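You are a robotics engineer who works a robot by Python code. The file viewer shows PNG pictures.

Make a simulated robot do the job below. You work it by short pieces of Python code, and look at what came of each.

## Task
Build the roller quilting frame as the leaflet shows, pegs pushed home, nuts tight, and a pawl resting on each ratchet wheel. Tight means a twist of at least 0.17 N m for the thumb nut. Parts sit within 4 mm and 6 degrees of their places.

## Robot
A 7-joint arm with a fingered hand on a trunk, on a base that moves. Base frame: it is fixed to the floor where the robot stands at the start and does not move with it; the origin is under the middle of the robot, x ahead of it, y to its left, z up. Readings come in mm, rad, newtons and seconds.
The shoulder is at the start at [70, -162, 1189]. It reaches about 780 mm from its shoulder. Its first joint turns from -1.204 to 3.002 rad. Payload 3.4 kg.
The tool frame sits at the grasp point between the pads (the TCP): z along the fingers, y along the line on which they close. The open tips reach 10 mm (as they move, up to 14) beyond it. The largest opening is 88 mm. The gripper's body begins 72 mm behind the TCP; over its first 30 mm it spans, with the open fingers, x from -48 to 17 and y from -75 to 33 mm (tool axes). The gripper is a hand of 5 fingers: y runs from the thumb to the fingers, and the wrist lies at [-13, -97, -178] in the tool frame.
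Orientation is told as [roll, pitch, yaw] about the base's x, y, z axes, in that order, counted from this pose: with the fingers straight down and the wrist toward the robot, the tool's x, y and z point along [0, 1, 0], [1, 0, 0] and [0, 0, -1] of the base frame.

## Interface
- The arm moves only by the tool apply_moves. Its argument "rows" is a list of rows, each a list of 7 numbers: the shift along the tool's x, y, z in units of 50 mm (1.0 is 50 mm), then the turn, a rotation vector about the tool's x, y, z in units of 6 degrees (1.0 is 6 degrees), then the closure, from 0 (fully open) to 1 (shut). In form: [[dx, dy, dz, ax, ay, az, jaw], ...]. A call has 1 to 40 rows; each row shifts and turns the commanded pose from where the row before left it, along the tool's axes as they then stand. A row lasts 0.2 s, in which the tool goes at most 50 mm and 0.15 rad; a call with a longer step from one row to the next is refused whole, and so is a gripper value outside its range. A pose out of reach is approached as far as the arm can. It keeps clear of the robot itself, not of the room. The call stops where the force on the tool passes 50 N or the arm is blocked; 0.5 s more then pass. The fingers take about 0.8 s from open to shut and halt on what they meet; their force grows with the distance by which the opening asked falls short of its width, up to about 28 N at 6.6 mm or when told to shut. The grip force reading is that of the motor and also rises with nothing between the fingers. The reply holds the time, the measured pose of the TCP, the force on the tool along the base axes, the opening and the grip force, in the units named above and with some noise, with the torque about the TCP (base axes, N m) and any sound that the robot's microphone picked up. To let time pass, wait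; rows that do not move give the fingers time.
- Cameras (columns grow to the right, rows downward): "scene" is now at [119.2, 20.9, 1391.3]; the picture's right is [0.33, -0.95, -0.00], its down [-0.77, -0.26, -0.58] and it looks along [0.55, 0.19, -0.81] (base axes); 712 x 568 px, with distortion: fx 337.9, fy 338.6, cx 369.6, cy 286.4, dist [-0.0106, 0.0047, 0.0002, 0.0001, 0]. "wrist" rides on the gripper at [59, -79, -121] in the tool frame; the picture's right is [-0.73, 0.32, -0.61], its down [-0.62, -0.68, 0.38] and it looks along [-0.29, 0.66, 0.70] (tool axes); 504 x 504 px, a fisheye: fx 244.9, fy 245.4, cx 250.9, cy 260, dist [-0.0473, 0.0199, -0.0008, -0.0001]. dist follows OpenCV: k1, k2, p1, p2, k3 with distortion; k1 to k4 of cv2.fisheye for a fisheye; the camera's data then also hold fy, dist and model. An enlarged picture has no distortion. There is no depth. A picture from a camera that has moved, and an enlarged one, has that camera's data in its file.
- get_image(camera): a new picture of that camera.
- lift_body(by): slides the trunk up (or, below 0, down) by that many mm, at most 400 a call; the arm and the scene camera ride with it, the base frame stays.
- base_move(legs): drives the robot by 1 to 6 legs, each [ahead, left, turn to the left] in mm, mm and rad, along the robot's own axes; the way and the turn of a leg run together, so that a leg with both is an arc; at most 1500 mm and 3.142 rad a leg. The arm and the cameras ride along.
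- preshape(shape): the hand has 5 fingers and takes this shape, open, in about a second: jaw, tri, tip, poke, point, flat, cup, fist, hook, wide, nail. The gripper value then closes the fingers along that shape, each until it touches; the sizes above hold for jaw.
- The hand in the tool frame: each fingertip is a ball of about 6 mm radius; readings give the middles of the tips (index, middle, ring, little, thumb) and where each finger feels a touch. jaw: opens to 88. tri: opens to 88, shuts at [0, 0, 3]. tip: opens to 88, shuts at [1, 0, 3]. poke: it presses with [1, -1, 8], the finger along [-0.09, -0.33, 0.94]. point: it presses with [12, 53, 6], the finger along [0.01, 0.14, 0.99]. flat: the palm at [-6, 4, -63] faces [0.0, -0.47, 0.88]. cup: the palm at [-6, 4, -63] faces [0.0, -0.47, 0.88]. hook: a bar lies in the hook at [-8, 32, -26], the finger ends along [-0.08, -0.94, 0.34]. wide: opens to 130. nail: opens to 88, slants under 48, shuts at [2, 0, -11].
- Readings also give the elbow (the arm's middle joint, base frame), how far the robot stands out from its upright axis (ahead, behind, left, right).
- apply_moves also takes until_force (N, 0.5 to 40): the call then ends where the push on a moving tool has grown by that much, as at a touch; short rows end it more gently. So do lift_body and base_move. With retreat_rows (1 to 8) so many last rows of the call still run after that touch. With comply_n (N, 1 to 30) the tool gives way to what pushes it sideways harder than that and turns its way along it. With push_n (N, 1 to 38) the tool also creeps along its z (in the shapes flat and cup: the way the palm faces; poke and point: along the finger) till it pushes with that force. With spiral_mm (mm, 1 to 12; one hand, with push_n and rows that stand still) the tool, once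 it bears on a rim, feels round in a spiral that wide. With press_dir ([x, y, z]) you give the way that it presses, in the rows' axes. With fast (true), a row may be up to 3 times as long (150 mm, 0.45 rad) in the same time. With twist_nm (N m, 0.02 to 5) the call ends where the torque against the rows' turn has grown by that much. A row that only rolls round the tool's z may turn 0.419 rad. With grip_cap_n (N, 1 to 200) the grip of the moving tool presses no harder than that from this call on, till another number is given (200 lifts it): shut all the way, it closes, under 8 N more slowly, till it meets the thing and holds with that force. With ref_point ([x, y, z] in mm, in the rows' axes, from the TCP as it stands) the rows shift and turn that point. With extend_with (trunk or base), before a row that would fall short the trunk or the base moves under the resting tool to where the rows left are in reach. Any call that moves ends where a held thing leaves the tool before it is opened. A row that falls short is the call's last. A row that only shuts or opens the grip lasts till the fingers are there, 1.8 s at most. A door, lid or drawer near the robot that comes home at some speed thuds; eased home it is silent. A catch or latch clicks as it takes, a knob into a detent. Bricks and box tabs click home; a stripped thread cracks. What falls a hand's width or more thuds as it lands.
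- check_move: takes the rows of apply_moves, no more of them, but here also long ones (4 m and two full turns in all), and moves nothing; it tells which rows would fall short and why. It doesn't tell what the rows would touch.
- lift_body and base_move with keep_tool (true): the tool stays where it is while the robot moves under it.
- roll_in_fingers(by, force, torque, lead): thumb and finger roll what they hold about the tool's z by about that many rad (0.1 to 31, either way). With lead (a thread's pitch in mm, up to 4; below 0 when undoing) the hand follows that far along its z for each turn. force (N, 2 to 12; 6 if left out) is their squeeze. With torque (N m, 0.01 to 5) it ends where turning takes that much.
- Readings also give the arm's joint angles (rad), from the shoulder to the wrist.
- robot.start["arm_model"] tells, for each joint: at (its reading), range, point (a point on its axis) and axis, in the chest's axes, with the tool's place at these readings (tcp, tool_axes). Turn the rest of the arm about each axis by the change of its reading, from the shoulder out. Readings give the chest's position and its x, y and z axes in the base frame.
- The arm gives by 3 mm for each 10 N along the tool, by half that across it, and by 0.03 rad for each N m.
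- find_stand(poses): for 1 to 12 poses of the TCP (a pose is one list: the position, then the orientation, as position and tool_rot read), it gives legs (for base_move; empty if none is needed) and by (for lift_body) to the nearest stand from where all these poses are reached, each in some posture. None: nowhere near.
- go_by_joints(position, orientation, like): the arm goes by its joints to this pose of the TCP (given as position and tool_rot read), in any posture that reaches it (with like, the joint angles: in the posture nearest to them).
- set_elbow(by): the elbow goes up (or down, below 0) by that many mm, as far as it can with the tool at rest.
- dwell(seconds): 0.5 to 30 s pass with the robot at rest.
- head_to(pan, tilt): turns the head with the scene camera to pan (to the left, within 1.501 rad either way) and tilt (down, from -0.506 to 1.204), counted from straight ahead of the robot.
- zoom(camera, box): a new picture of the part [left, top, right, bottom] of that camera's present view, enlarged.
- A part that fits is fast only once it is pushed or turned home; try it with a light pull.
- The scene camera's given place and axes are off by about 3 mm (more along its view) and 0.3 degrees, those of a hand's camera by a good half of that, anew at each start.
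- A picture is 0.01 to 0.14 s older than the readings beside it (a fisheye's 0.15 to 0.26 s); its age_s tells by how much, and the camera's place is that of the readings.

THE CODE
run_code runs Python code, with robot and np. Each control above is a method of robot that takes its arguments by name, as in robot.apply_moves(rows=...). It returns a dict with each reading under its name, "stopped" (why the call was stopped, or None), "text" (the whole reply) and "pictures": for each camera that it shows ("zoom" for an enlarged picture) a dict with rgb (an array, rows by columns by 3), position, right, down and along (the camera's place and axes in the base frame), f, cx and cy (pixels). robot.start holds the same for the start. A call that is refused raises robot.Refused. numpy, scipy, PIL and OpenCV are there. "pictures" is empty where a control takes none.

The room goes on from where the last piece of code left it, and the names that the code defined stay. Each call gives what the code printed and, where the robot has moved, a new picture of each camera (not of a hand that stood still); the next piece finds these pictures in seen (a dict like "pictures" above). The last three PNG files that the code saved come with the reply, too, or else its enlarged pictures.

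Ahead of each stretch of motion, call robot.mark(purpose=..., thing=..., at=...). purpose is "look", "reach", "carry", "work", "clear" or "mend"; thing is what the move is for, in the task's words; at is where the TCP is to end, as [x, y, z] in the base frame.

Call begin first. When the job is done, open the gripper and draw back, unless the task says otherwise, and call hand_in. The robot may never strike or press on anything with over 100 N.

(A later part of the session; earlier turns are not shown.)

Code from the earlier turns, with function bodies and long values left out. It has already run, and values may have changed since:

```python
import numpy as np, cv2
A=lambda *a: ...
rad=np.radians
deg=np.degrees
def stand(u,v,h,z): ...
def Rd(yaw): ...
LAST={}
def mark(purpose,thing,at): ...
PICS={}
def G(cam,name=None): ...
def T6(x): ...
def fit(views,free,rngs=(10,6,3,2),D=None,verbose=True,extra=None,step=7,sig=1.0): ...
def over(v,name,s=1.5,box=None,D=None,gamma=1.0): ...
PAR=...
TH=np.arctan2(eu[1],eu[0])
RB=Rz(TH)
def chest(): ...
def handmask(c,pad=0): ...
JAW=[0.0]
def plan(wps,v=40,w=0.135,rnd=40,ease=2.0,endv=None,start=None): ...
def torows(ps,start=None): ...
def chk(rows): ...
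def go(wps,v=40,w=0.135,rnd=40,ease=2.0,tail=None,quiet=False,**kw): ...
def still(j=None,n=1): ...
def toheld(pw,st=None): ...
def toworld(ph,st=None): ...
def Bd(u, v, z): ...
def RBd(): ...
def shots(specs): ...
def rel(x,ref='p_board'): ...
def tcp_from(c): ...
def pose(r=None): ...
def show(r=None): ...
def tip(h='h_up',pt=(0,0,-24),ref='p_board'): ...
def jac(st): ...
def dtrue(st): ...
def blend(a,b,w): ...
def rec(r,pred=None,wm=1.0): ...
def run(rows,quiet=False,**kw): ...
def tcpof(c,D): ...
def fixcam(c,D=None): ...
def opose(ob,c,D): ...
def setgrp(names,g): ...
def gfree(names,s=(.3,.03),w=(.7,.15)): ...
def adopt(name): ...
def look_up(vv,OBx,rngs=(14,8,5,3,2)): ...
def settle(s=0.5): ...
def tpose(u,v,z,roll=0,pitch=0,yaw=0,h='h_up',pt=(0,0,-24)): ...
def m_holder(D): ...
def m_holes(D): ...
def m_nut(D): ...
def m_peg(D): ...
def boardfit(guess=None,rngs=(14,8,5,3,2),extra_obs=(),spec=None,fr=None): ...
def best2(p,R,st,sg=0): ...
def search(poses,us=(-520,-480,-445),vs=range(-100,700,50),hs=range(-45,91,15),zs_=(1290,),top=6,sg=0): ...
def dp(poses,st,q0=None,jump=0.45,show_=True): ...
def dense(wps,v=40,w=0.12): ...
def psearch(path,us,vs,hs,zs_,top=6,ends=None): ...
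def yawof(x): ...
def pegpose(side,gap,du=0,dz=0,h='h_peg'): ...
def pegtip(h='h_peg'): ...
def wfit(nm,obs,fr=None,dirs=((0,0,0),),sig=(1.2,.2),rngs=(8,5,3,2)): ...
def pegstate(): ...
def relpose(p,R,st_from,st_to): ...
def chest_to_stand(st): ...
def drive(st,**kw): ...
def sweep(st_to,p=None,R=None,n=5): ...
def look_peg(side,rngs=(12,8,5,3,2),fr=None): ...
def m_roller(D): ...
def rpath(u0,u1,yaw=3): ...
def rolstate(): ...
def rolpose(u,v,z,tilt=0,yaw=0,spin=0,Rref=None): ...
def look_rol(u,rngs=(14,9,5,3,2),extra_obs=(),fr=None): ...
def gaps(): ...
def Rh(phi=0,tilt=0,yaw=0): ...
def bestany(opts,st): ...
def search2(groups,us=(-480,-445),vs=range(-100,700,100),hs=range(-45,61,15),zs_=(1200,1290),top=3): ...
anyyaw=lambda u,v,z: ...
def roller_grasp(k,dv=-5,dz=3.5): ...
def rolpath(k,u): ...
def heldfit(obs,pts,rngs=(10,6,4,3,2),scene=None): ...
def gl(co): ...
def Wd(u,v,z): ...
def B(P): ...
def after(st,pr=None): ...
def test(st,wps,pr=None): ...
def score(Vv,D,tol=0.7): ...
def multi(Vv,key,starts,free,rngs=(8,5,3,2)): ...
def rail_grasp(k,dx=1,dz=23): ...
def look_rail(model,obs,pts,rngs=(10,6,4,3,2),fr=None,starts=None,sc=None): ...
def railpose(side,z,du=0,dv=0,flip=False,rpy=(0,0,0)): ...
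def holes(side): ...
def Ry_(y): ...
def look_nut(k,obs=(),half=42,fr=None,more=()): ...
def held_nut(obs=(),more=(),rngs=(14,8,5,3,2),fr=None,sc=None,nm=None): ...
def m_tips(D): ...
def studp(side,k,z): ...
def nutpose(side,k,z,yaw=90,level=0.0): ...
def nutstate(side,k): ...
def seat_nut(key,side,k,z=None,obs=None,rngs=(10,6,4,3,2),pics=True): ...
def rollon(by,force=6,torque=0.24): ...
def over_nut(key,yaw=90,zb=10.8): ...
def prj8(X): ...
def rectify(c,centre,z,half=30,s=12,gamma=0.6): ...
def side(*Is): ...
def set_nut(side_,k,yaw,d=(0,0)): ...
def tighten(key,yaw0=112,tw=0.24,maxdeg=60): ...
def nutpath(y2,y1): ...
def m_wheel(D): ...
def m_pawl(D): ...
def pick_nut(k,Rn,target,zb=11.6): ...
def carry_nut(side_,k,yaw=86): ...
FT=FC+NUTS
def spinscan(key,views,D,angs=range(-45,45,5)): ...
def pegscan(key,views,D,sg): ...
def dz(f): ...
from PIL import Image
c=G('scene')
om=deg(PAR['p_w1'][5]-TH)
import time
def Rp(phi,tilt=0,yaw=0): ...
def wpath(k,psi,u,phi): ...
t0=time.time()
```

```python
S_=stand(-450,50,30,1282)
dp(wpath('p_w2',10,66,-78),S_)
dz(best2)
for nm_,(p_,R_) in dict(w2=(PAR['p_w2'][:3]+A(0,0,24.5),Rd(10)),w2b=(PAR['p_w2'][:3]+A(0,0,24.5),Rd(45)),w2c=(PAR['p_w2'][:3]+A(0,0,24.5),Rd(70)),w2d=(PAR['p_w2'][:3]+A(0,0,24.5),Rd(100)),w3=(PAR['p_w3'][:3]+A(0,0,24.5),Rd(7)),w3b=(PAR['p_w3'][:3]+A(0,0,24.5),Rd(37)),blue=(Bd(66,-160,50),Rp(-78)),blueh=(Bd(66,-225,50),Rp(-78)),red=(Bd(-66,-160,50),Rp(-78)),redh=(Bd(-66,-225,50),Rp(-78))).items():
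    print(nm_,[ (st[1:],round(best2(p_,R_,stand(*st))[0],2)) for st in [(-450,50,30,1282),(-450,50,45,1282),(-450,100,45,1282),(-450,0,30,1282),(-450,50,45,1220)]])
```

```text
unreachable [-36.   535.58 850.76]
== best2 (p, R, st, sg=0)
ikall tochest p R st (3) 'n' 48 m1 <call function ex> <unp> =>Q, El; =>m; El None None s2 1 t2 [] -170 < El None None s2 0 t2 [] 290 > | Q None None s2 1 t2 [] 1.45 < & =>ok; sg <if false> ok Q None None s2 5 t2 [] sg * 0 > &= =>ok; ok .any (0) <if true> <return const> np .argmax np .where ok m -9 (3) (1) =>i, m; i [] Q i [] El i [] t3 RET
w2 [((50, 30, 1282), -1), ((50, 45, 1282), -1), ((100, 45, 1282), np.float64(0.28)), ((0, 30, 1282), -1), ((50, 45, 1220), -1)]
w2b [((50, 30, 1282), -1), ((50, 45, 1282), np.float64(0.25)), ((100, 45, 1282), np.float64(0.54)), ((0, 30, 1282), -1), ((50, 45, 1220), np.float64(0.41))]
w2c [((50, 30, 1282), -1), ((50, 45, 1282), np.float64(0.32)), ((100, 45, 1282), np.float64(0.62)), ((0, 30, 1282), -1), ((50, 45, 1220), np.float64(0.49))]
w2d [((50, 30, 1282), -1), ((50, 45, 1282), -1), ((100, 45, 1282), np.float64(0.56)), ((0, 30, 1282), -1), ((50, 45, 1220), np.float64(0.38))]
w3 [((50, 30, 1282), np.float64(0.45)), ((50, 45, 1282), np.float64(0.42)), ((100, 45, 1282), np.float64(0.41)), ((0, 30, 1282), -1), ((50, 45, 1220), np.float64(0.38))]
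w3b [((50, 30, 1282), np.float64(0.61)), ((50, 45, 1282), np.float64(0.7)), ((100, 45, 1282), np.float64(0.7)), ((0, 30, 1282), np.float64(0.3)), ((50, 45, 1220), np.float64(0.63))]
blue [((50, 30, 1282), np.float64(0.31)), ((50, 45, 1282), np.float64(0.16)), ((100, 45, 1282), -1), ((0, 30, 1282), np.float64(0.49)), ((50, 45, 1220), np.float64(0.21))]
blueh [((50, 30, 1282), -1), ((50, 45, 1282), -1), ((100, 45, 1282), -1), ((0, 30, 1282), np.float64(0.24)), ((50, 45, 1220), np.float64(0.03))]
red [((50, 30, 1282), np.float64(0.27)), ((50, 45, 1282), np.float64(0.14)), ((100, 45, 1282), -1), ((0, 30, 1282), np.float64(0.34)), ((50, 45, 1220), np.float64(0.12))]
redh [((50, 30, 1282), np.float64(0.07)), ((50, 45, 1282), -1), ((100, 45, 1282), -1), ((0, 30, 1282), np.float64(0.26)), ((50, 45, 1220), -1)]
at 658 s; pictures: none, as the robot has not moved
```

```python
t0=time.time()
def mm(poses,st):
    S_=stand(*st); m=9
    for p_,R_ in poses:
        m=min(m,best2(p_,R_,S_)[0])
        if m<0: break
    return m
def plc(phi): return [(Bd(u,v,50),Rp(phi)) for u in(-66,66) for v in(-222,-159)]
for phi in (-60,-78,-95):
    out=[]
    for z in (1282,1220,1160):
        for u in (-450,-500):
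            for v in (-150,-100,-50,0,50,100):
                for h in (-30,-15,0,15,30,45):
                    m=mm(plc(phi),(u,v,h,z))
                    if m>0.05:
                        w3=max(mm([(PAR['p_w3'][:3]+A(0,0,24.5),Rd(y))],(u,v,h,z)) for y in (10,40,70))
                        a3=max(mm([(PAR['p_a3'][:3]+A(0,0,10),Rd(y))],(u,v,h,z)) for y in (10,40,70))
                        w2=max(mm([(PAR['p_w2'][:3]+A(0,0,24.5),Rd(y))],(u,v,h,z)) for y in (10,40,70))
                        out.append((round(float(m),2),(u,v,h,z),round(float(w3),2),round(float(a3),2),round(float(w2),2)))
    out.sort(key=lambda t:-t[0]); print(phi,out[:6])
    out.sort(key=lambda t:-min(t[0],t[2])); print('  w3',out[:4])
    out.sort(key=lambda t:-min(t[0],t[3])); print('  a3',out[:3])
    out.sort(key=lambda t:-min(t[0],t[4])); print('  w2',out[:3]); print(time.time()-t0)
```

```text
-60 [(0.7, (-500, -150, 0, 1282), -1.0, -1.0, -1.0), (0.69, (-450, -150, -15, 1282), -1.0, -1.0, -1.0), (0.69, (-500, -150, -15, 1220), -1.0, -1.0, -1.0), (0.68, (-450, -150, 0, 1282), -1.0, -1.0, -1.0), (0.68, (-500, -150, 15, 1282), -1.0, -1.0, -1.0), (0.67, (-500, -150, 30, 1282), -1.0, -1.0, -1.0)]
  w3 [(0.32, (-450, 50, 15, 1220), 0.27, 0.09, -1.0), (0.27, (-450, 0, 30, 1282), 0.3, 0.11, -1.0), (0.25, (-500, 0, 30, 1160), 0.45, 0.3, -1.0), (0.24, (-450, 50, 15, 1160), 0.35, 0.14, -1.0)]
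  a3 [(0.25, (-500, 0, 30, 1160), 0.45, 0.3, -1.0), (0.23, (-450, -50, 45, 1282), 0.5, 0.28, -1.0), (0.23, (-500, -50, 45, 1220), 0.26, 0.41, -1.0)]
  w2 [(0.08, (-500, 50, 45, 1220), 0.88, 0.73, 0.41), (0.08, (-450, 0, 45, 1160), 0.78, 0.61, 0.25), (0.08, (-500, 100, 30, 1160), 0.77, 0.66, 0.3)]
2.3149824142456055
-78 [(0.79, (-450, -150, 0, 1282), -1.0, -1.0, -1.0), (0.72, (-450, -150, 15, 1282), -1.0, -1.0, -1.0), (0.71, (-450, -150, -15, 1282), -1.0, -1.0, -1.0), (0.7, (-500, -150, 15, 1282), -1.0, -1.0, -1.0), (0.68, (-500, -100, 0, 1220), -1.0, -1.0, -1.0), (0.67, (-450, -100, 0, 1282), -1.0, -1.0, -1.0)]
  w3 [(0.3, (-500, 0, 30, 1160), 0.45, 0.3, -1.0), (0.29, (-450, -50, 30, 1160), 0.32, 0.04, -1.0), (0.31, (-450, 50, 15, 1220), 0.27, 0.09, -1.0), (0.27, (-450, 50, 15, 1160), 0.35, 0.14, -1.0)]
  a3 [(0.3, (-500, 0, 30, 1160), 0.45, 0.3, -1.0), (0.24, (-450, 0, 30, 1220), 0.51, 0.25, -1.0), (0.24, (-500, -50, 45, 1220), 0.26, 0.41, -1.0)]
  w2 [(0.11, (-450, 0, 45, 1160), 0.78, 0.61, 0.25), (0.06, (-500, 50, 45, 1160), 0.79, 0.63, 0.53), (0.14, (-450, 50, 30, 1160), 0.76, 0.49, 0.03)]
4.4732701778411865
-95 [(0.74, (-450, -150, -15, 1220), -1.0, -1.0, -1.0), (0.71, (-500, -150, 0, 1220), -1.0, -1.0, -1.0), (0.7, (-500, -150, -15, 1160), -1.0, -1.0, -1.0), (0.69, (-500, -150, 15, 1220), -1.0, -1.0, -1.0), (0.67, (-450, -100, 0, 1220), -1.0, -1.0, -1.0), (0.65, (-450, -150, 0, 1220), -1.0, -1.0, -1.0)]
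  w3 [(0.29, (-450, -50, 30, 1160), 0.32, 0.04, -1.0), (0.26, (-450, 50, 15, 1160), 0.35, 0.14, -1.0), (0.26, (-500, 0, 30, 1160), 0.45, 0.3, -1.0), (0.23, (-500, -50, 45, 1220), 0.26, 0.41, -1.0)]
  a3 [(0.26, (-500, 0, 30, 1160), 0.45, 0.3, -1.0), (0.23, (-500, -50, 45, 1220), 0.26, 0.41, -1.0), (0.22, (-500, -50, 45, 1160), 0.67, 0.51, -1.0)]
  w2 [(0.08, (-450, 0, 45, 1160), 0.78, 0.61, 0.25), (0.11, (-450, 50, 30, 1160), 0.76, 0.49, 0.03), (0.26, (-500, 0, 30, 1160), 0.45, 0.3, -1.0)]
6.329872369766235
at 658 s; pictures: none, as the robot has not moved
```

```python
p,R=pose()
pw=PAR['p_w1'][:3].copy(); Rw=Rd(28.4)
hov=pw+A(0,0,24.5+42)
wps=[(p+A(0,0,62),R,0.52),(hov+RB@A(0,-70,95),Rw,0.3),(hov,Rw,0.0)]
rows1=still(0.52,1)
ps=plan(wps,45,0.12,[30,70],2.0)
print([B(q_).round(0).tolist() for q_,_,_ in ps])
rows=torows(ps)
t=chk(rows1+rows+[[0,0,0.9,0,0,0,0.5]]); print(len(rows),t[:200])
if t.startswith('every row'):
    mark('clear','thumb nut',p+A(0,0,62))
    run(rows1+rows[:3],quiet=True,grip_cap_n=200) if False else None
```

```text
[[-16.0, 136.0, 962.0], [-16.0, 136.0, 987.0], [-17.0, 147.0, 1010.0], [-18.0, 191.0, 1012.0], [-19.0, 235.0, 1009.0], [-20.0, 279.0, 1007.0], [-21.0, 323.0, 1004.0], [-22.0, 367.0, 1001.0], [-23.0, 411.0, 999.0], [-24.0, 456.0, 996.0], [-25.0, 500.0, 993.0], [-26.0, 544.0, 989.0], [-27.0, 586.0, 976.0], [-27.0, 620.0, 948.0], [-27.0, 643.0, 918.0], [-27.0, 656.0, 900.0], [-27.0, 661.0, 893.0]]
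17 every row is in reach
fingertips at the last pose, as now bent (base frame): [[441.0, 730.0, 842.0], [434.0, 715.0, 895.0], [442.0, 703.0, 901.0], [447.0, 694.0, 905.0], [419.0, 711.0, 844.0]]
at 658 s; pictures: scene, wrist
```

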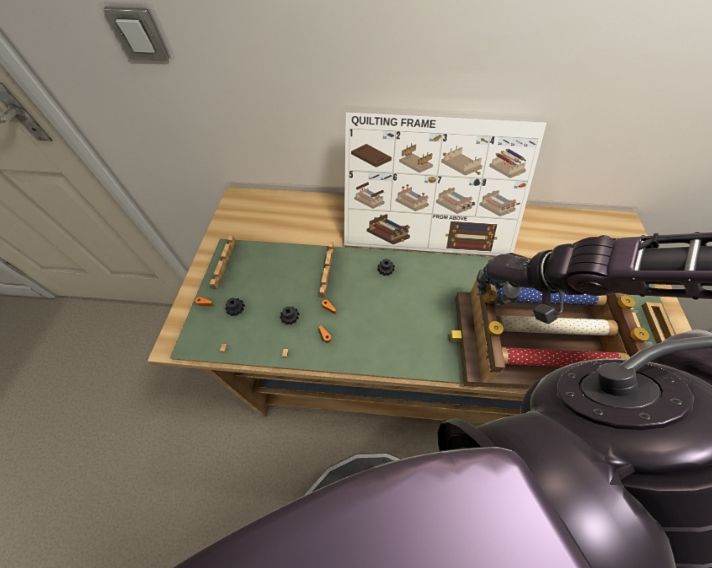

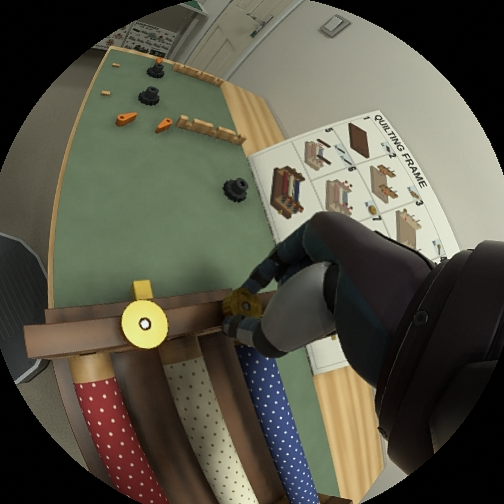

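```python
mark('clear','thumb nut',p+A(0,0,62))
run(rows1,quiet=True)
mark('reach','ratchet wheel',pw+A(0,0,24.5))
ps=plan(wps,45,0.12,[30,70],2.0)
run(torows(ps))
rec(robot.preshape(shape='tri')); JAW[0]=0; show(); print(LAST['fingertips'])
def look_part(model,k,zc,obs=(),half=48,free=None,more=()):
    pn=PAR[k][:3]+A(0,0,zc)
    nm=shots([('wrist',None,0),('wrist',pn,half),('scene',pn,30)]+list(more))
    for n in nm: handmask(PICS[n],0)
    if obs: wfit(nm,[(model,k)]+list(obs))
    Vv=[(PICS[n],[(model,k)]+list(obs)) for n in nm]
    f={k:[1,1,0.1,0,0,rad(3)],**gfree(nm,w=(1,0.12))}
    if free: f.update(free)
    fit(Vv,f,rngs=(14,8,5,3,2),step=4)
    adopt(nm[0])
    print('tcp',B(pose()[0]),'part B',B(PAR[k][:3]),'yaw',deg(PAR[k][5]-TH),'in tool',toheld(PAR[k])[:3])
    over(Vv[1],'o1',s=1.5); over(Vv[2],'o2',s=1.2)
    return Vv
Vv=look_part(m_wheel,'p_w1',13,obs=[(m_pawl,'p_a1'),(m_wheel,'p_w2')])
```

```text
t 664.0 B [-25.65 660.76 889.9 ] rpy [-0.02 -0.04 28.21] (read-true [-0.32 -0.08 -0.3 ] ) F [0.97 0.71 0.4 ] T [ 0.02 -0.01  0.  ] w 83.0 g 0.0 q [ 1.25 -0.02 -1.91  1.09  0.69 -1.02  1.58] stop: None
t 664.9 B [-25.55 660.65 889.89] rpy [-0.06 -0.03 28.13] (read-true [-0.35 -0.09 -0.29] ) F [-1.15  0.35 -0.3 ] T [0.02 0.03 0.01] w 83.0 g 0.1 q [ 1.25 -0.02 -1.91  1.09  0.69 -1.02  1.58] stop: None
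[[7.1, 50.6, 1.6], [-7.5, 45.0, 2.8], [-20.7, -6.1, -45.3], [-30.1, -7.7, -51.5], [-0.6, -50.1, 0.9]]
p_w1 [-27.52 661.29 826.32] rpy [ 0.    0.   21.31] +- [0.17 0.23 0.1 ] [0.   0.   0.14]
g_97w [ 1.33  1.18 -0.1 ] [ 0.02 -0.02 -0.  ] +- [0.24 0.25 0.27] [0.1  0.11 0.1 ]
g_97s [ 0.02 -0.04  0.  ] [-0. -0. -0.] +- [0.26 0.27 0.28] [0.02 0.02 0.03]
n,med [(163, 0.29), (442, 0.43), (257, 0.36)]
tcp [-24.01 661.53 889.79] part B [-27.52 661.29 826.32] yaw 21.31424839700482 in tool [ 1.51 -3.27 63.47]
at 665 s; pictures: scene, wrist, o1.png, o2.png
```

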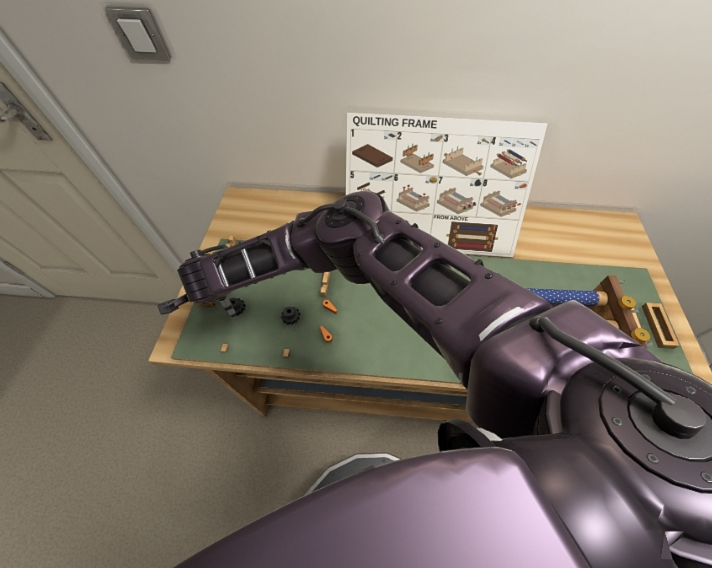

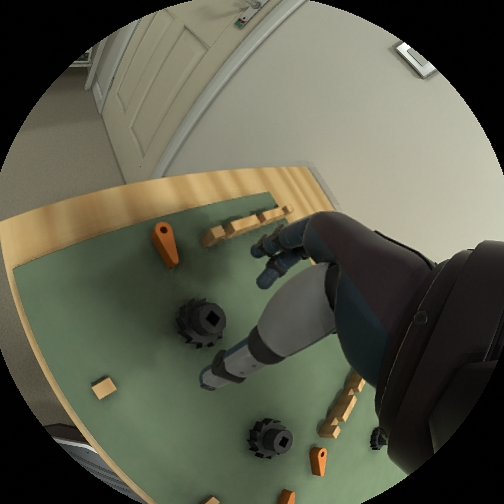

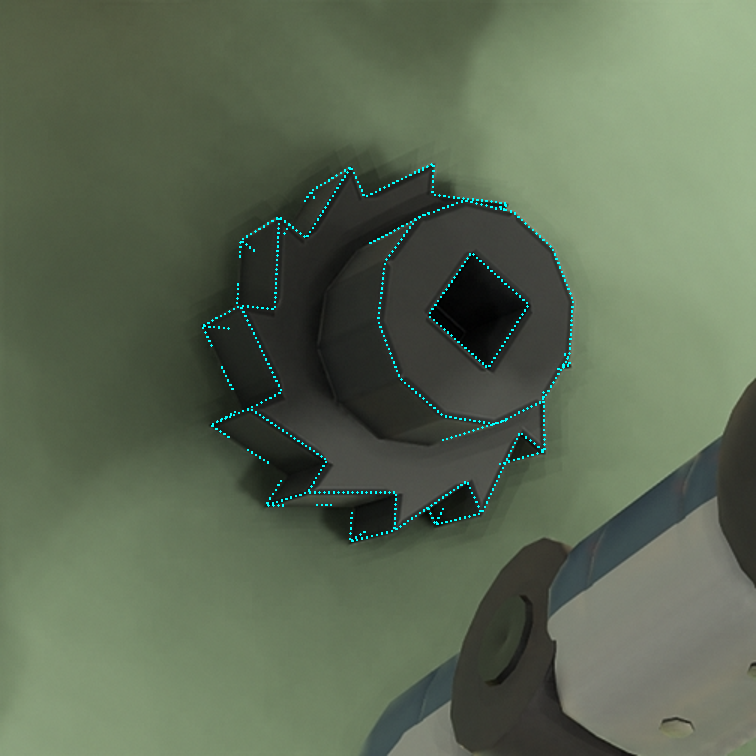

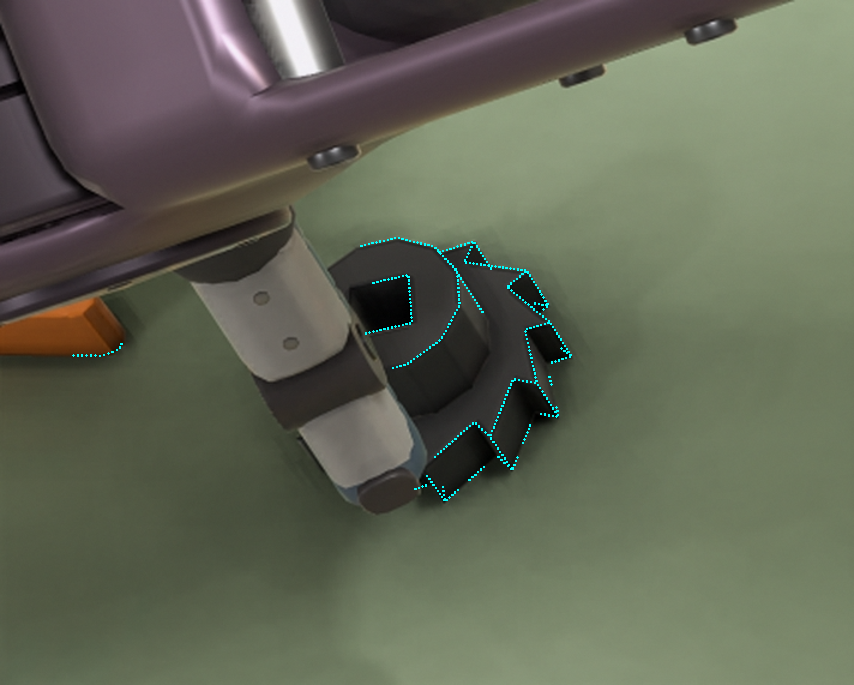

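```python
def pick_wheel(k,Rw,target,zb=24.5,cap=14):
    pw=PAR[k][:3].copy()
    c0=pw-Rw@A(-0.2,-0.6,zb)
    rows=torows(plan([(c0+A(0,0,16),Rw,0.5),(c0,Rw,0.6)],13,0.1,8))+still(0.6,1)+still(1,1)
    r=run(rows,grip_cap_n=cap)
    tc=LAST.get('touch'); print(LAST['fingertips'])
    if r['stopped'] or not tc or tc[4] is None or (tc[0] is None and tc[1] is None) or LAST['width']<15:
        print('no hold'); return False
    PAR['h_wh']=toheld(PAR[k]); print('held',PAR['h_wh'])
    p,R=pose()
    mark('carry','ratchet wheel',target)
    go([(p+A(0,0,40),R,1)],v=12,tail=still(1,1))
    print(LAST['fingertips'])
    return True
pick_wheel('p_w1',Rw,Bd(0.7,-159.5,50.2))
```

```text
t 667.7 B [-27.43 661.57 850.95] rpy [-0.01  0.02 28.45] (read-true [-1.31 -0.4   0.15] ) F [-0.15  0.1   0.03] T [-0.01 -0.01 -0.01] w 18.6 g 10.1 q [ 1.11 -0.05 -1.81  0.95  0.57 -0.98  1.51] stop: None
    {'touch': [[6.4, 10.6, 2.9], [-5.5, 10.9, 3.3], None, None, [-0.3, -11.3, 1.5]]}
[[7.1, 12.7, 2.6], [-8.0, 12.5, 2.4], [-21.3, -5.7, -46.7], [-31.3, -6.2, -53.1], [-1.2, -15.7, 1.7]]
held [-0.2  -0.2  24.63  2.08  2.36 -0.  ]
t 669.4 B [-27.45 661.36 891.08] rpy [-0.02  0.03 28.48] (read-true [-0.25 -0.62  0.42] ) F [-0.18 -0.37 -0.8 ] T [-0.02 -0.02 -0.04] w 16.2 g 13.9 q [ 1.14  0.01 -1.71  1.11  0.56 -1.11  1.47] stop: None
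    {'touch': [[6.7, 10.2, 3.3], [-5.6, 10.5, 3.1], None, None, [-0.1, -11.9, 1.8]]}
[[8.1, 12.8, 3.0], [-8.0, 12.5, 2.4], [-21.2, -4.1, -54.8], [-30.7, -4.0, -59.2], [0.6, -15.9, 3.0]]
at 669 s; pictures: scene, wrist
```

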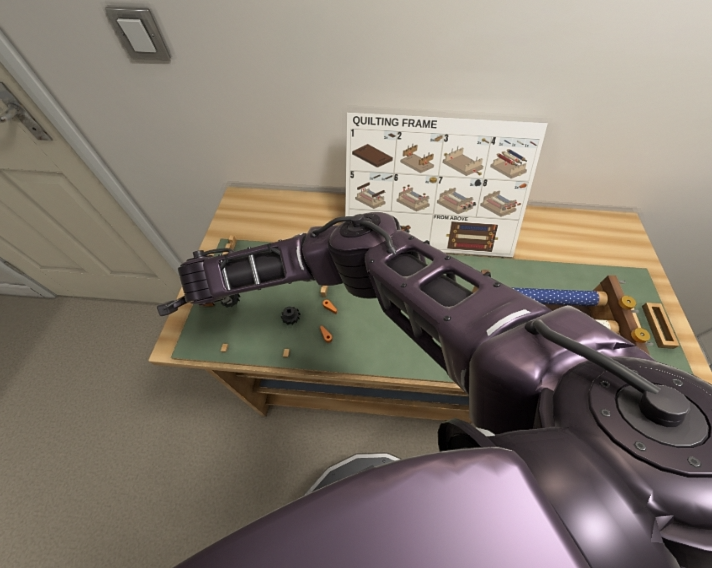

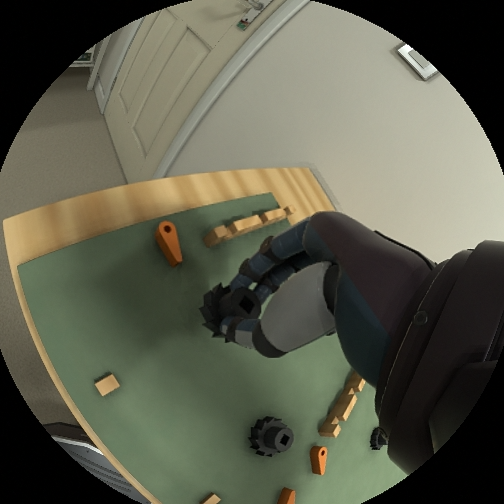

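```python
def wheel_in_tool():
    q,Q=T6(PAR['h_wh'])
    ax=-Q[:,2]
    sp=(deg(np.arctan2(Q[1,0],Q[0,0]))+45)%90-45
    print('face centre in tool',q,'axis leans to x,y (deg)',deg(np.arcsin(ax[:2])),'hole spin about tool z',round(sp,1))
def held_wheel(obs=(),more=(),rngs=(14,8,5,3,2),fr=None,sc=None,nm=None,half=55,wf=True):
    pn=T6(toworld(PAR['h_wh']))[0]; zt=pose()[1][:,2]
    nm=nm or shots([('wrist',None,0),('wrist',pn-zt*8,half),('scene',pn if sc is None else sc,36)]+list(more))
    for k in nm: handmask(PICS[k],-2)
    if obs and wf: wfit(nm,list(obs))
    Vv=[(PICS[n],[(m_wheel,'h_wh','held')]+list(obs)) for n in nm]
    f={'h_wh':[1.5,1.5,1.5,rad(4),rad(4),rad(4)],**gfree(nm,w=(1,0.12))}
    if fr: f.update(fr)
    fit(Vv,f,rngs=rngs,step=4)
    adopt(nm[0]); wheel_in_tool()
    over(Vv[1],'o1',s=1.6,gamma=0.7); over(Vv[2],'o2',s=1.2,gamma=0.7)
    return Vv
wheel_in_tool()
Vv=held_wheel(obs=[(m_pawl,'p_a1'),(m_wheel,'p_w2')])
```

```text
face centre in tool [-0.2  -0.2  24.63] axis leans to x,y (deg) [0.01 0.02] hole spin about tool z 7.1
h_wh [-0.61 -1.17 24.27  2.11  2.32  0.04] +- [0.11 0.18 0.34 0.01 0.   0.01]
g_98w [ 0.04  0.2  -0.49] [-0.02  0.02  0.06] +- [0.25 0.24 0.45] [0.1  0.11 0.09]
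g_98s [-0.04  0.04  0.02] [0.01 0.   0.  ] +- [0.25 0.27 0.28] [0.02 0.02 0.03]
n,med [(151, 0.35), (324, 0.58), (214, 0.5)]
face centre in tool [-0.61 -1.17 24.27] axis leans to x,y (deg) [-1.04 -0.96] hole spin about tool z 5.5
at 669 s; pictures: o1.png, o2.png
```

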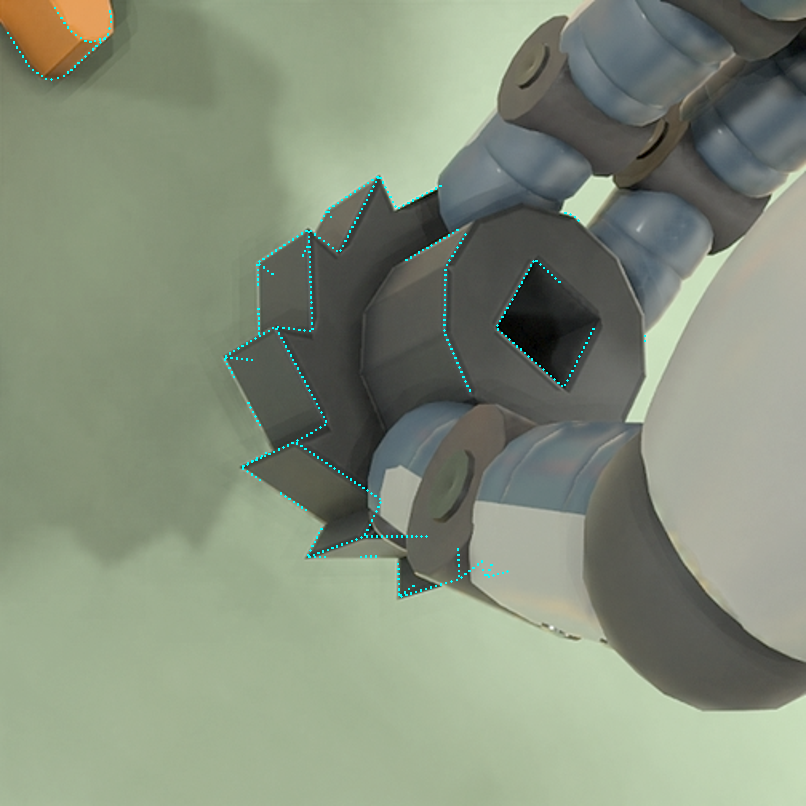

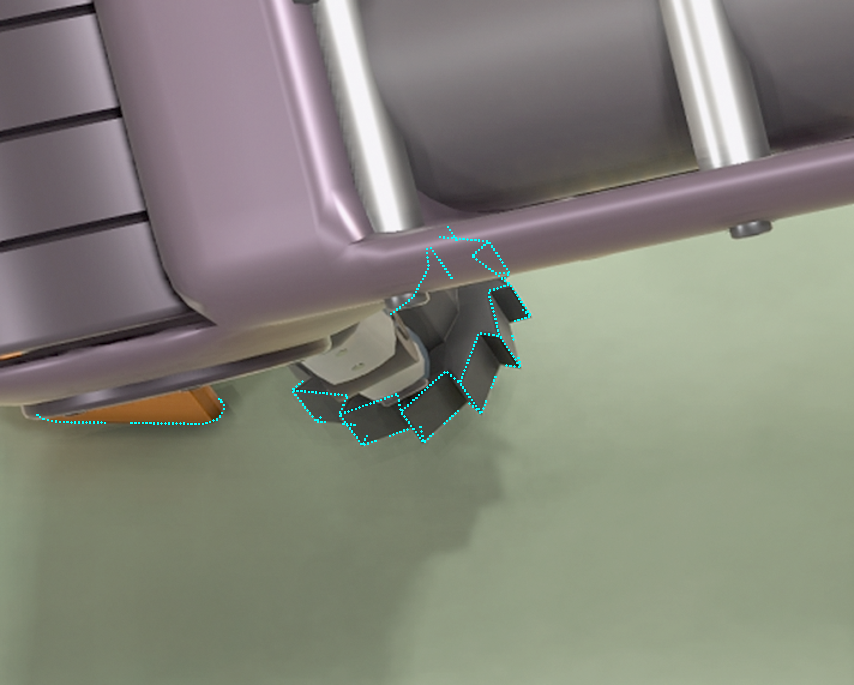

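```python
p,R=pose()
wps=[(Wd(-45,640,965),R,1),(Wd(-95,555,1020),R,1)]
rows=torows(plan(wps,40,0.12,40))
t=chk(rows); print(t[:80])
if t.startswith('every row'):
    run(rows)
    print(LAST['elbow'])
    for st in [(-455,-80,10),(-455,-80,0),(-455,-120,10),(-455,-120,0),(-470,-50,10),(-470,-100,20)]:
        S_=stand(*st,chest()[3])
        p1,R1=after(S_)
        path=[(p1,R1),(Bd(0,-215,150),Rp(-76.5,35)),(Bd(0.7,-222,50.2),Rp(-76.5)),(Bd(0.7,-159,50.2),Rp(-76.5))]
        print(st,B(p1),test(S_,path[1:])[:150].replace('\n',' '))
        v_,o_=dp(dense(path,v=60,w=0.2),S_,q0=LAST['joint angles'],show_=st==(-455,-80,10)); print(v_)
```

```text
every row is in reach
fingertips at the last pose, as now bent (base frame): [[3
t 671.4 B [ -95.47  554.78 1021.12] rpy [ 0.01 -0.09 28.58] (read-true [-0.57 -0.1   0.38] ) F [-0.24 -0.15 -1.4 ] T [ 0.04 -0.01 -0.03] w 16.4 g 13.6 q [ 1.68  0.26 -2.03  2.03  0.83 -1.36  2.  ] stop: None
    {'touch': [[6.1, 10.4, 3.1], [-6.3, 10.2, 3.1], None, None, [0.7, -12.6, 2.2]]}
[488.5, 366.6, 1311.8]
(-455, -80, 10) [ -13.25   30.56 1021.12] would fall short: row 2 (row 2: joint 7 at its end (1 is at the shoulder); short by 87.0 mm and 0.541 rad; another posture of the arm reaches the last
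   [ -13.   31. 1021.] [ 1.9   0.12 -2.28  2.03  0.9  -1.12  2.21] [ 368. -174.   83.] 0.28
   [ -17.  -12. 1018.] [ 1.8   0.41 -2.23  2.19  0.68 -1.14  2.26] [ 358. -262.   49.] 0.27
   [ -24.  -97. 1012.] [ 1.12  1.06 -1.58  2.34  0.48 -1.01  1.91] [ 228. -415.  -77.] 0.17
   [ -31. -182. 1006.] [ 0.42  1.41 -1.01  2.24  0.52 -0.39  1.9 ] [ 114. -460.  -61.] 0.27
   [ -33. -205.  990.] [ 0.11  1.42 -0.81  2.1   0.39 -0.08  2.07] [  97. -462.  -64.] 0.42
   [ -33. -212.  933.] [ 0.15  1.2  -1.01  1.66  0.48  0.5   2.03] [ 105. -439. -130.] 0.85
   [ -35. -151.  905.] [ 0.11  0.94 -0.94  1.51  0.35  0.57  2.1 ] [ 109. -395. -198.] 0.85
0.1749727659714666
(-455, -80, 0) [  -0.77  -47.82 1021.12] every row is in reach fingertips at the last pose, as now bent (base frame): [[435.0, 515.0, 910.0], [432.0, 512.0, 894.0], [459.0, 457.0, 886.0], [46
0.2733863684798643
(-455, -120, 10) [ -13.25   -9.44 1021.12] every row is in reach fingertips at the last pose, as now bent (base frame): [[450.0, 481.0, 910.0], [447.0, 479.0, 894.0], [463.0, 420.0, 886.0], [46
0.1876422267631015
(-455, -120, 0) [  -0.77  -87.82 1021.12] every row is in reach fingertips at the last pose, as now bent (base frame): [[408.0, 544.0, 910.0], [405.0, 542.0, 894.0], [432.0, 487.0, 886.0], [43
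0.2758257305888514
(-470, -50, 10) [ -28.25   60.56 1021.12] every row is in reach fingertips at the last pose, as now bent (base frame): [[500.0, 430.0, 910.0], [497.0, 427.0, 895.0], [513.0, 369.0, 886.0], [51
0.19924916981031915
(-470, -100, 20) [ -54.16   85.59 1021.12] would fall short: row 2, 3 (row 2: joint 7 at its end (1 is at the shoulder); short by 95.0 mm and 0.576 rad; another posture of the arm reaches the l
-1.0
at 671 s; pictures: scene, wrist
```

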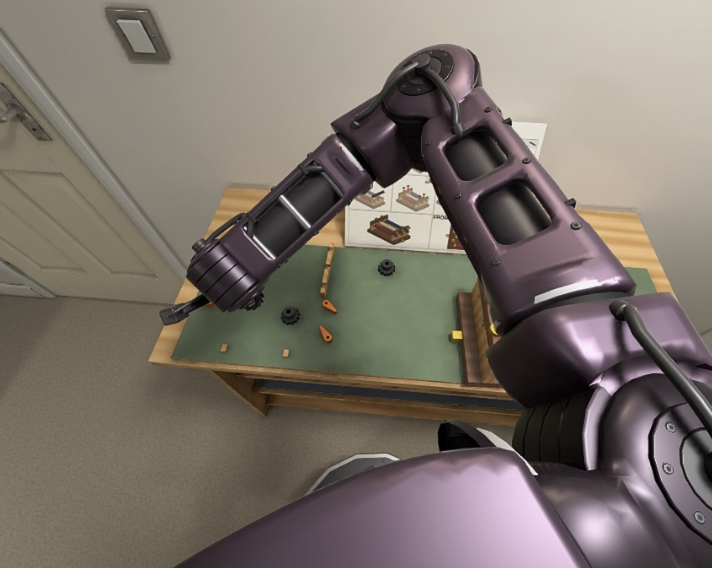

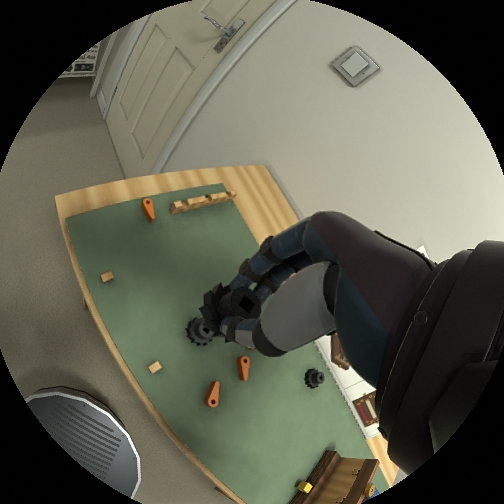

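```python
S_=stand(-460,-90,0,chest()[3])
print(sweep(S_))
path=[(Bd(0,-215,150),Rp(-76.5,35)),(Bd(0.7,-222,50.2),Rp(-76.5)),(Bd(0.7,-159,50.2),Rp(-76.5))]
t=test(S_,path);print(t[:100])
dz(sweep)
```

```text
[([-473.0, 300.0], [-95.0, 555.0, 1021.0]), ([-454.0, 224.0], [-52.0, 437.0, 1021.0]), ([-443.0, 145.0], [-21.0, 316.0, 1021.0]), ([-441.0, 66.0], [-3.0, 192.0, 1021.0]), ([-446.0, -12.0], [2.0, 67.0, 1021.0]), ([-460.0, -90.0], [-6.0, -58.0, 1021.0])]
every row is in reach
fingertips at the last pose, as now bent (base frame): [[432.0, 525.0, 910.0],
== sweep (st_to, p=None, R=None, n=5)
chest (0) =>c; chest_to_stand st_to (1) =>leg; p <if not none> pose (0) <unp> =>p, R; tochest p R c (3) <unp> =>pc, Rc; l0 =>out; np .linspace 0 1 n 1 + (3) <for> =>s; leg 2 [] s * =>t; A leg None 2 <binary slice> (1) s * =>d; abs t (1) 1e-06 bool(>) <if false> np .array np .sin t (1) 1 np .cos t (1) - <unary negative> l2 1 np .cos t (1) - np .sin t (1) l2 l2 (1) t / d @ =>d; A c 0 [] c 1 [] c 3 [] (3) Rz c 2 [] (1) A l0 d 0 <app> <call intrinsic 1> <call function ex> @ + =>b, out; .append B b (1) None 2 <binary slice> .round 0 (1) .tolist (0) B b Rz c 2 [] t + (1) pc @ + (1) .round 0 (1) .tolist (0) t2 (1) ; ; out RET
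at 671 s; pictures: scene, wrist
```

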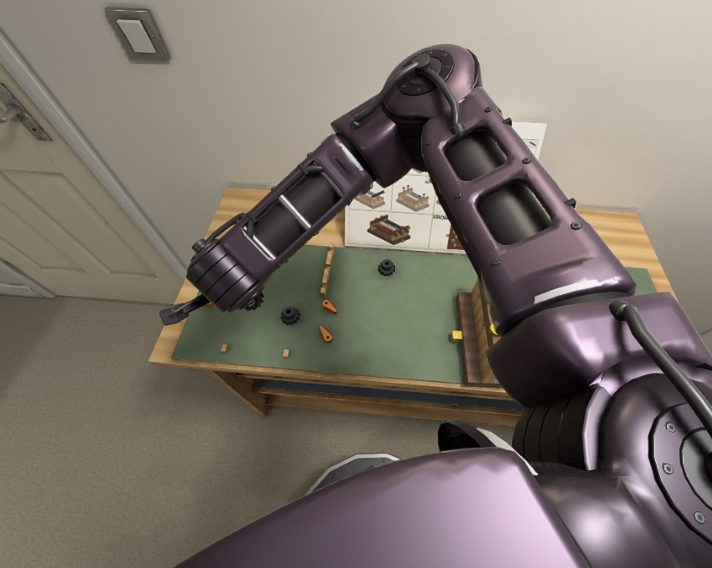

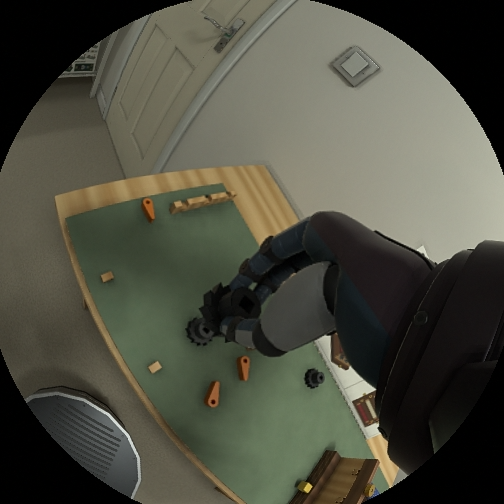

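```python
S_=stand(-472,-90,0,chest()[3])
t=test(S_,path);print(t[:60])
if t.startswith('every row'):
    drive(S_)
    print(LAST.get('touch'),LAST['elbow'])
```

```text
every row is in reach
fingertips at the last pose, as now be
t 674.4 B [ -18.02  -57.07 1022.05] rpy [ 0.    0.   -1.09] (read-true [0.15 0.05 0.25] ) F [-0.63 -0.07  0.2 ] T [-0.01  0.    0.  ] w 16.4 g 14.6 q [ 1.68  0.26 -2.03  2.03  0.83 -1.35  2.  ] stop: None
    {'touch': [[5.8, 10.0, 2.5], [-6.7, 10.0, 2.7], None, None, [-0.1, -12.1, 1.4]]}
stand [-472.74  -90.2  1289.3 ] 0.3
[[5.8, 10.0, 2.5], [-6.7, 10.0, 2.7], None, None, [-0.1, -12.1, 1.4]] [564.1, -237.4, 1312.2]
at 674 s; pictures: scene, wrist
```

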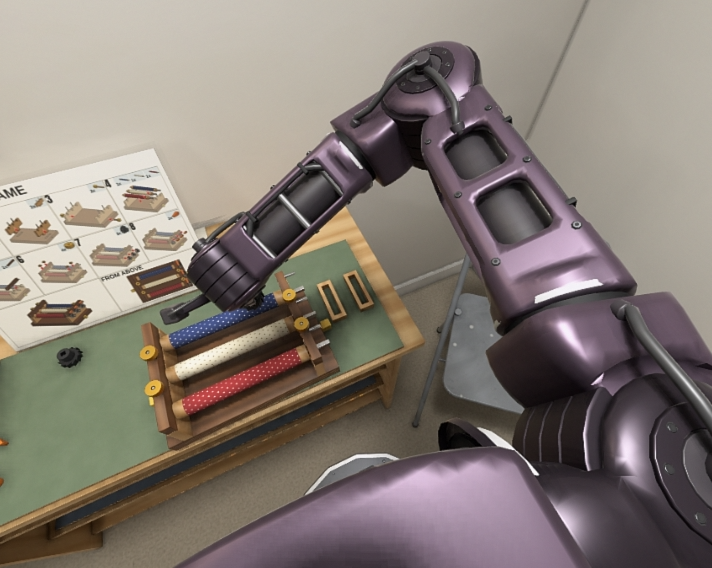

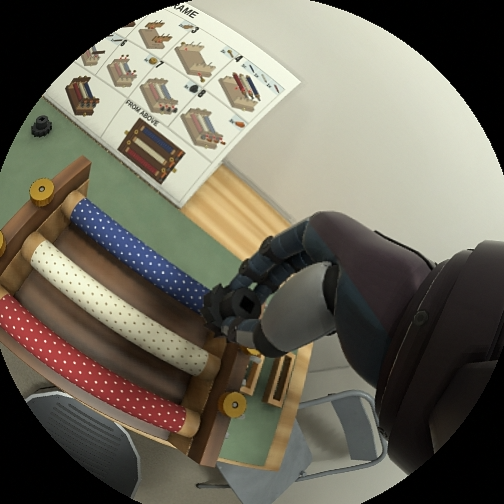

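```python
nm=shots([('scene',Bd(0,0,40),120),('scene',Bd(0,-150,45),58),('wrist',None,0)])
for k in nm: handmask(PICS[k],2)
Vv=[(PICS[k],FT) for k in nm]
fit(Vv,{'p_board':[3,3,0.3,0,0,rad(1)],**gfree(nm,w=(1,0.12))},rngs=(12,8,5,3,2),step=6)
print(B(PAR['p_board'][:3]),deg(PAR['p_board'][5]-TH))
over(Vv[0],'o1',s=1.3); over(Vv[1],'o2',s=1.5)
c=G('scene')
def ray(c,px):
    K=np.array([[c['f'],0,c['cx']],[0,c.get('fy',c['f']),c['cy']],[0,0,1]])
    x,y=cv2.undistortPoints(np.array([[px]],float),K,np.array(c['dist'],float)).ravel()
    d=A(c['right'])*x+A(c['down'])*y+A(c['along']); return A(c['position']),d
for px,z in (((463,262),0),((420,285),0),((424,345),823),((347,208),823)):
    o,d=ray(c,px); print(px,B(o+d*(z-o[2])/d[2]))
```

```text
p_board [-42.08   7.37 854.85] rpy [0.   0.   2.91] +- [0.39 0.4  0.24] [0.   0.   0.04]
g_99s [-0.04 -0.13 -0.32] [-0.03  0.02 -0.  ] +- [0.29 0.29 0.24] [0.03 0.03 0.03]
g_99w [ 0.36  1.5  -0.56] [ 0.05 -0.03 -0.04] +- [0.46 0.5  0.4 ] [0.11 0.11 0.08]
n,med [(1024, 0.49), (686, 0.7), (438, 0.3)]
[-42.08   7.37 854.85] 2.908222765759008
(463, 262) [  448.6  -1034.18     0.  ]
(420, 285) [ 412.21 -747.06    0.  ]
(424, 345) [-149.46 -335.76  823.  ]
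(347, 208) [ 288.52 -336.64  823.  ]
at 674 s; pictures: o1.png, o2.png
```

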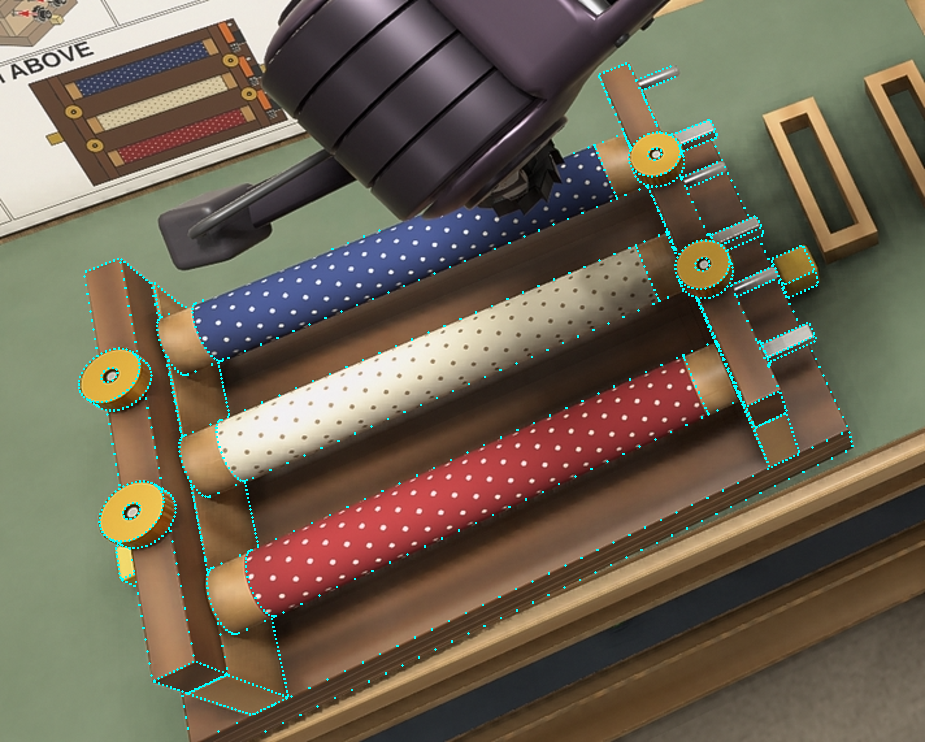

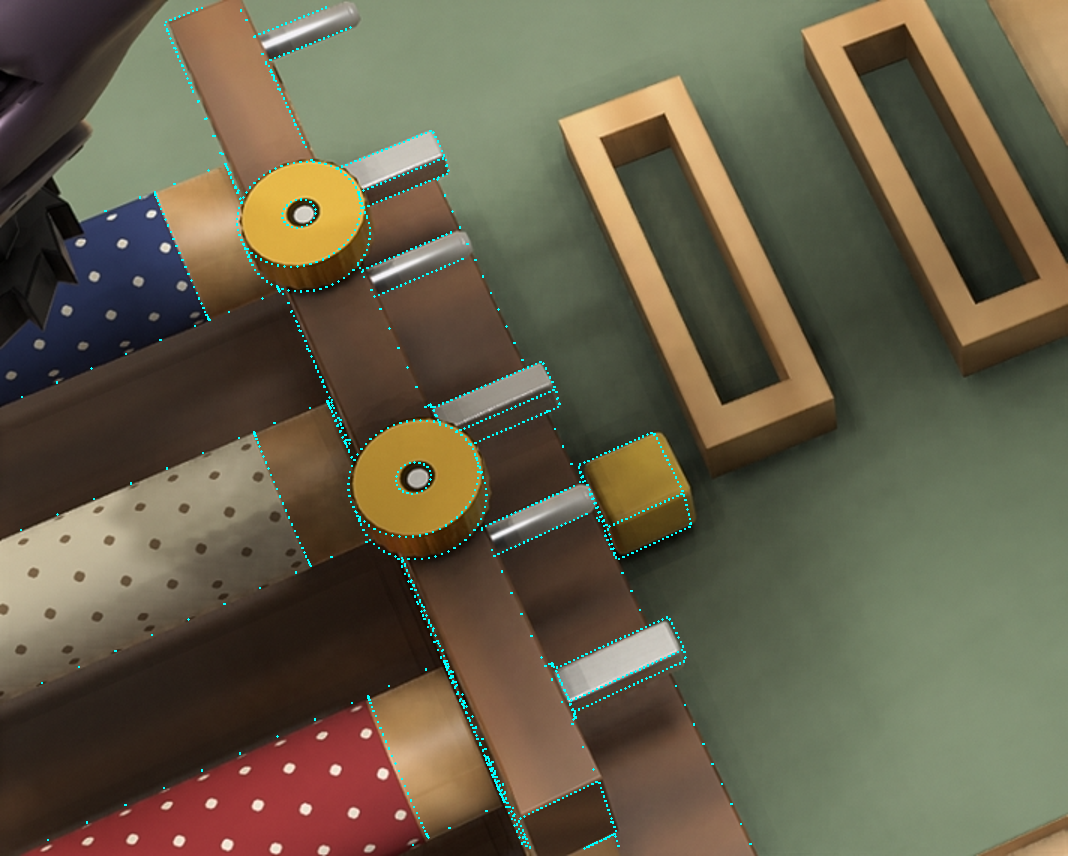

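```python
nm2=shots([('scene',Bd(u,-150,50),14) for u in(-66,0,66)])
for k in nm2: PICS[k]['grp']=PICS[nm[0]]['grp']
ims=[]
for k,key in zip(nm2,('r_red','r_cream','r_blue')):
    a,sc=spinscan(key,[(PICS[k],FT),(PICS[nm[1]],FT)],PAR,range(-45,45,3)); print(key,a,sc)
    PAR[key][3:]=[0,rad(a),0]
    ims.append(over((PICS[k],FT),'t',s=0.8))
    
print(PICS[nm2[0]]['rgb'].shape)
side(*ims).save('o1.png')
side(*[Image.fromarray((255*(PICS[k]['rgb']/255.)**0.7).astype(np.uint8)).resize((570,454)) for k in nm2]).save('o2.png')
import os; os.remove('t.png')
```

```text
r_red -3 [ 87  80  53  35  23  14  11  10  10  12  24  40  67 102 124 100 101 104 108  83  78  76  67  67  67  70  70  72  73  78]
r_cream 15 [ 43  38  27  28  27  33  27  28  29  33  44  50  59  83 103 102  95  89  94 112 125 111 117 101 104 106 103  91  66  45]
r_blue 0 [ 27  25  36  34  48  47  43  28  34  38  54  75  90  99 119 130 113 119  99  98  99  97  97  96  98  92  77  56  41  28]
(571, 712, 3)
at 674 s; pictures: o1.png, o2.png
```

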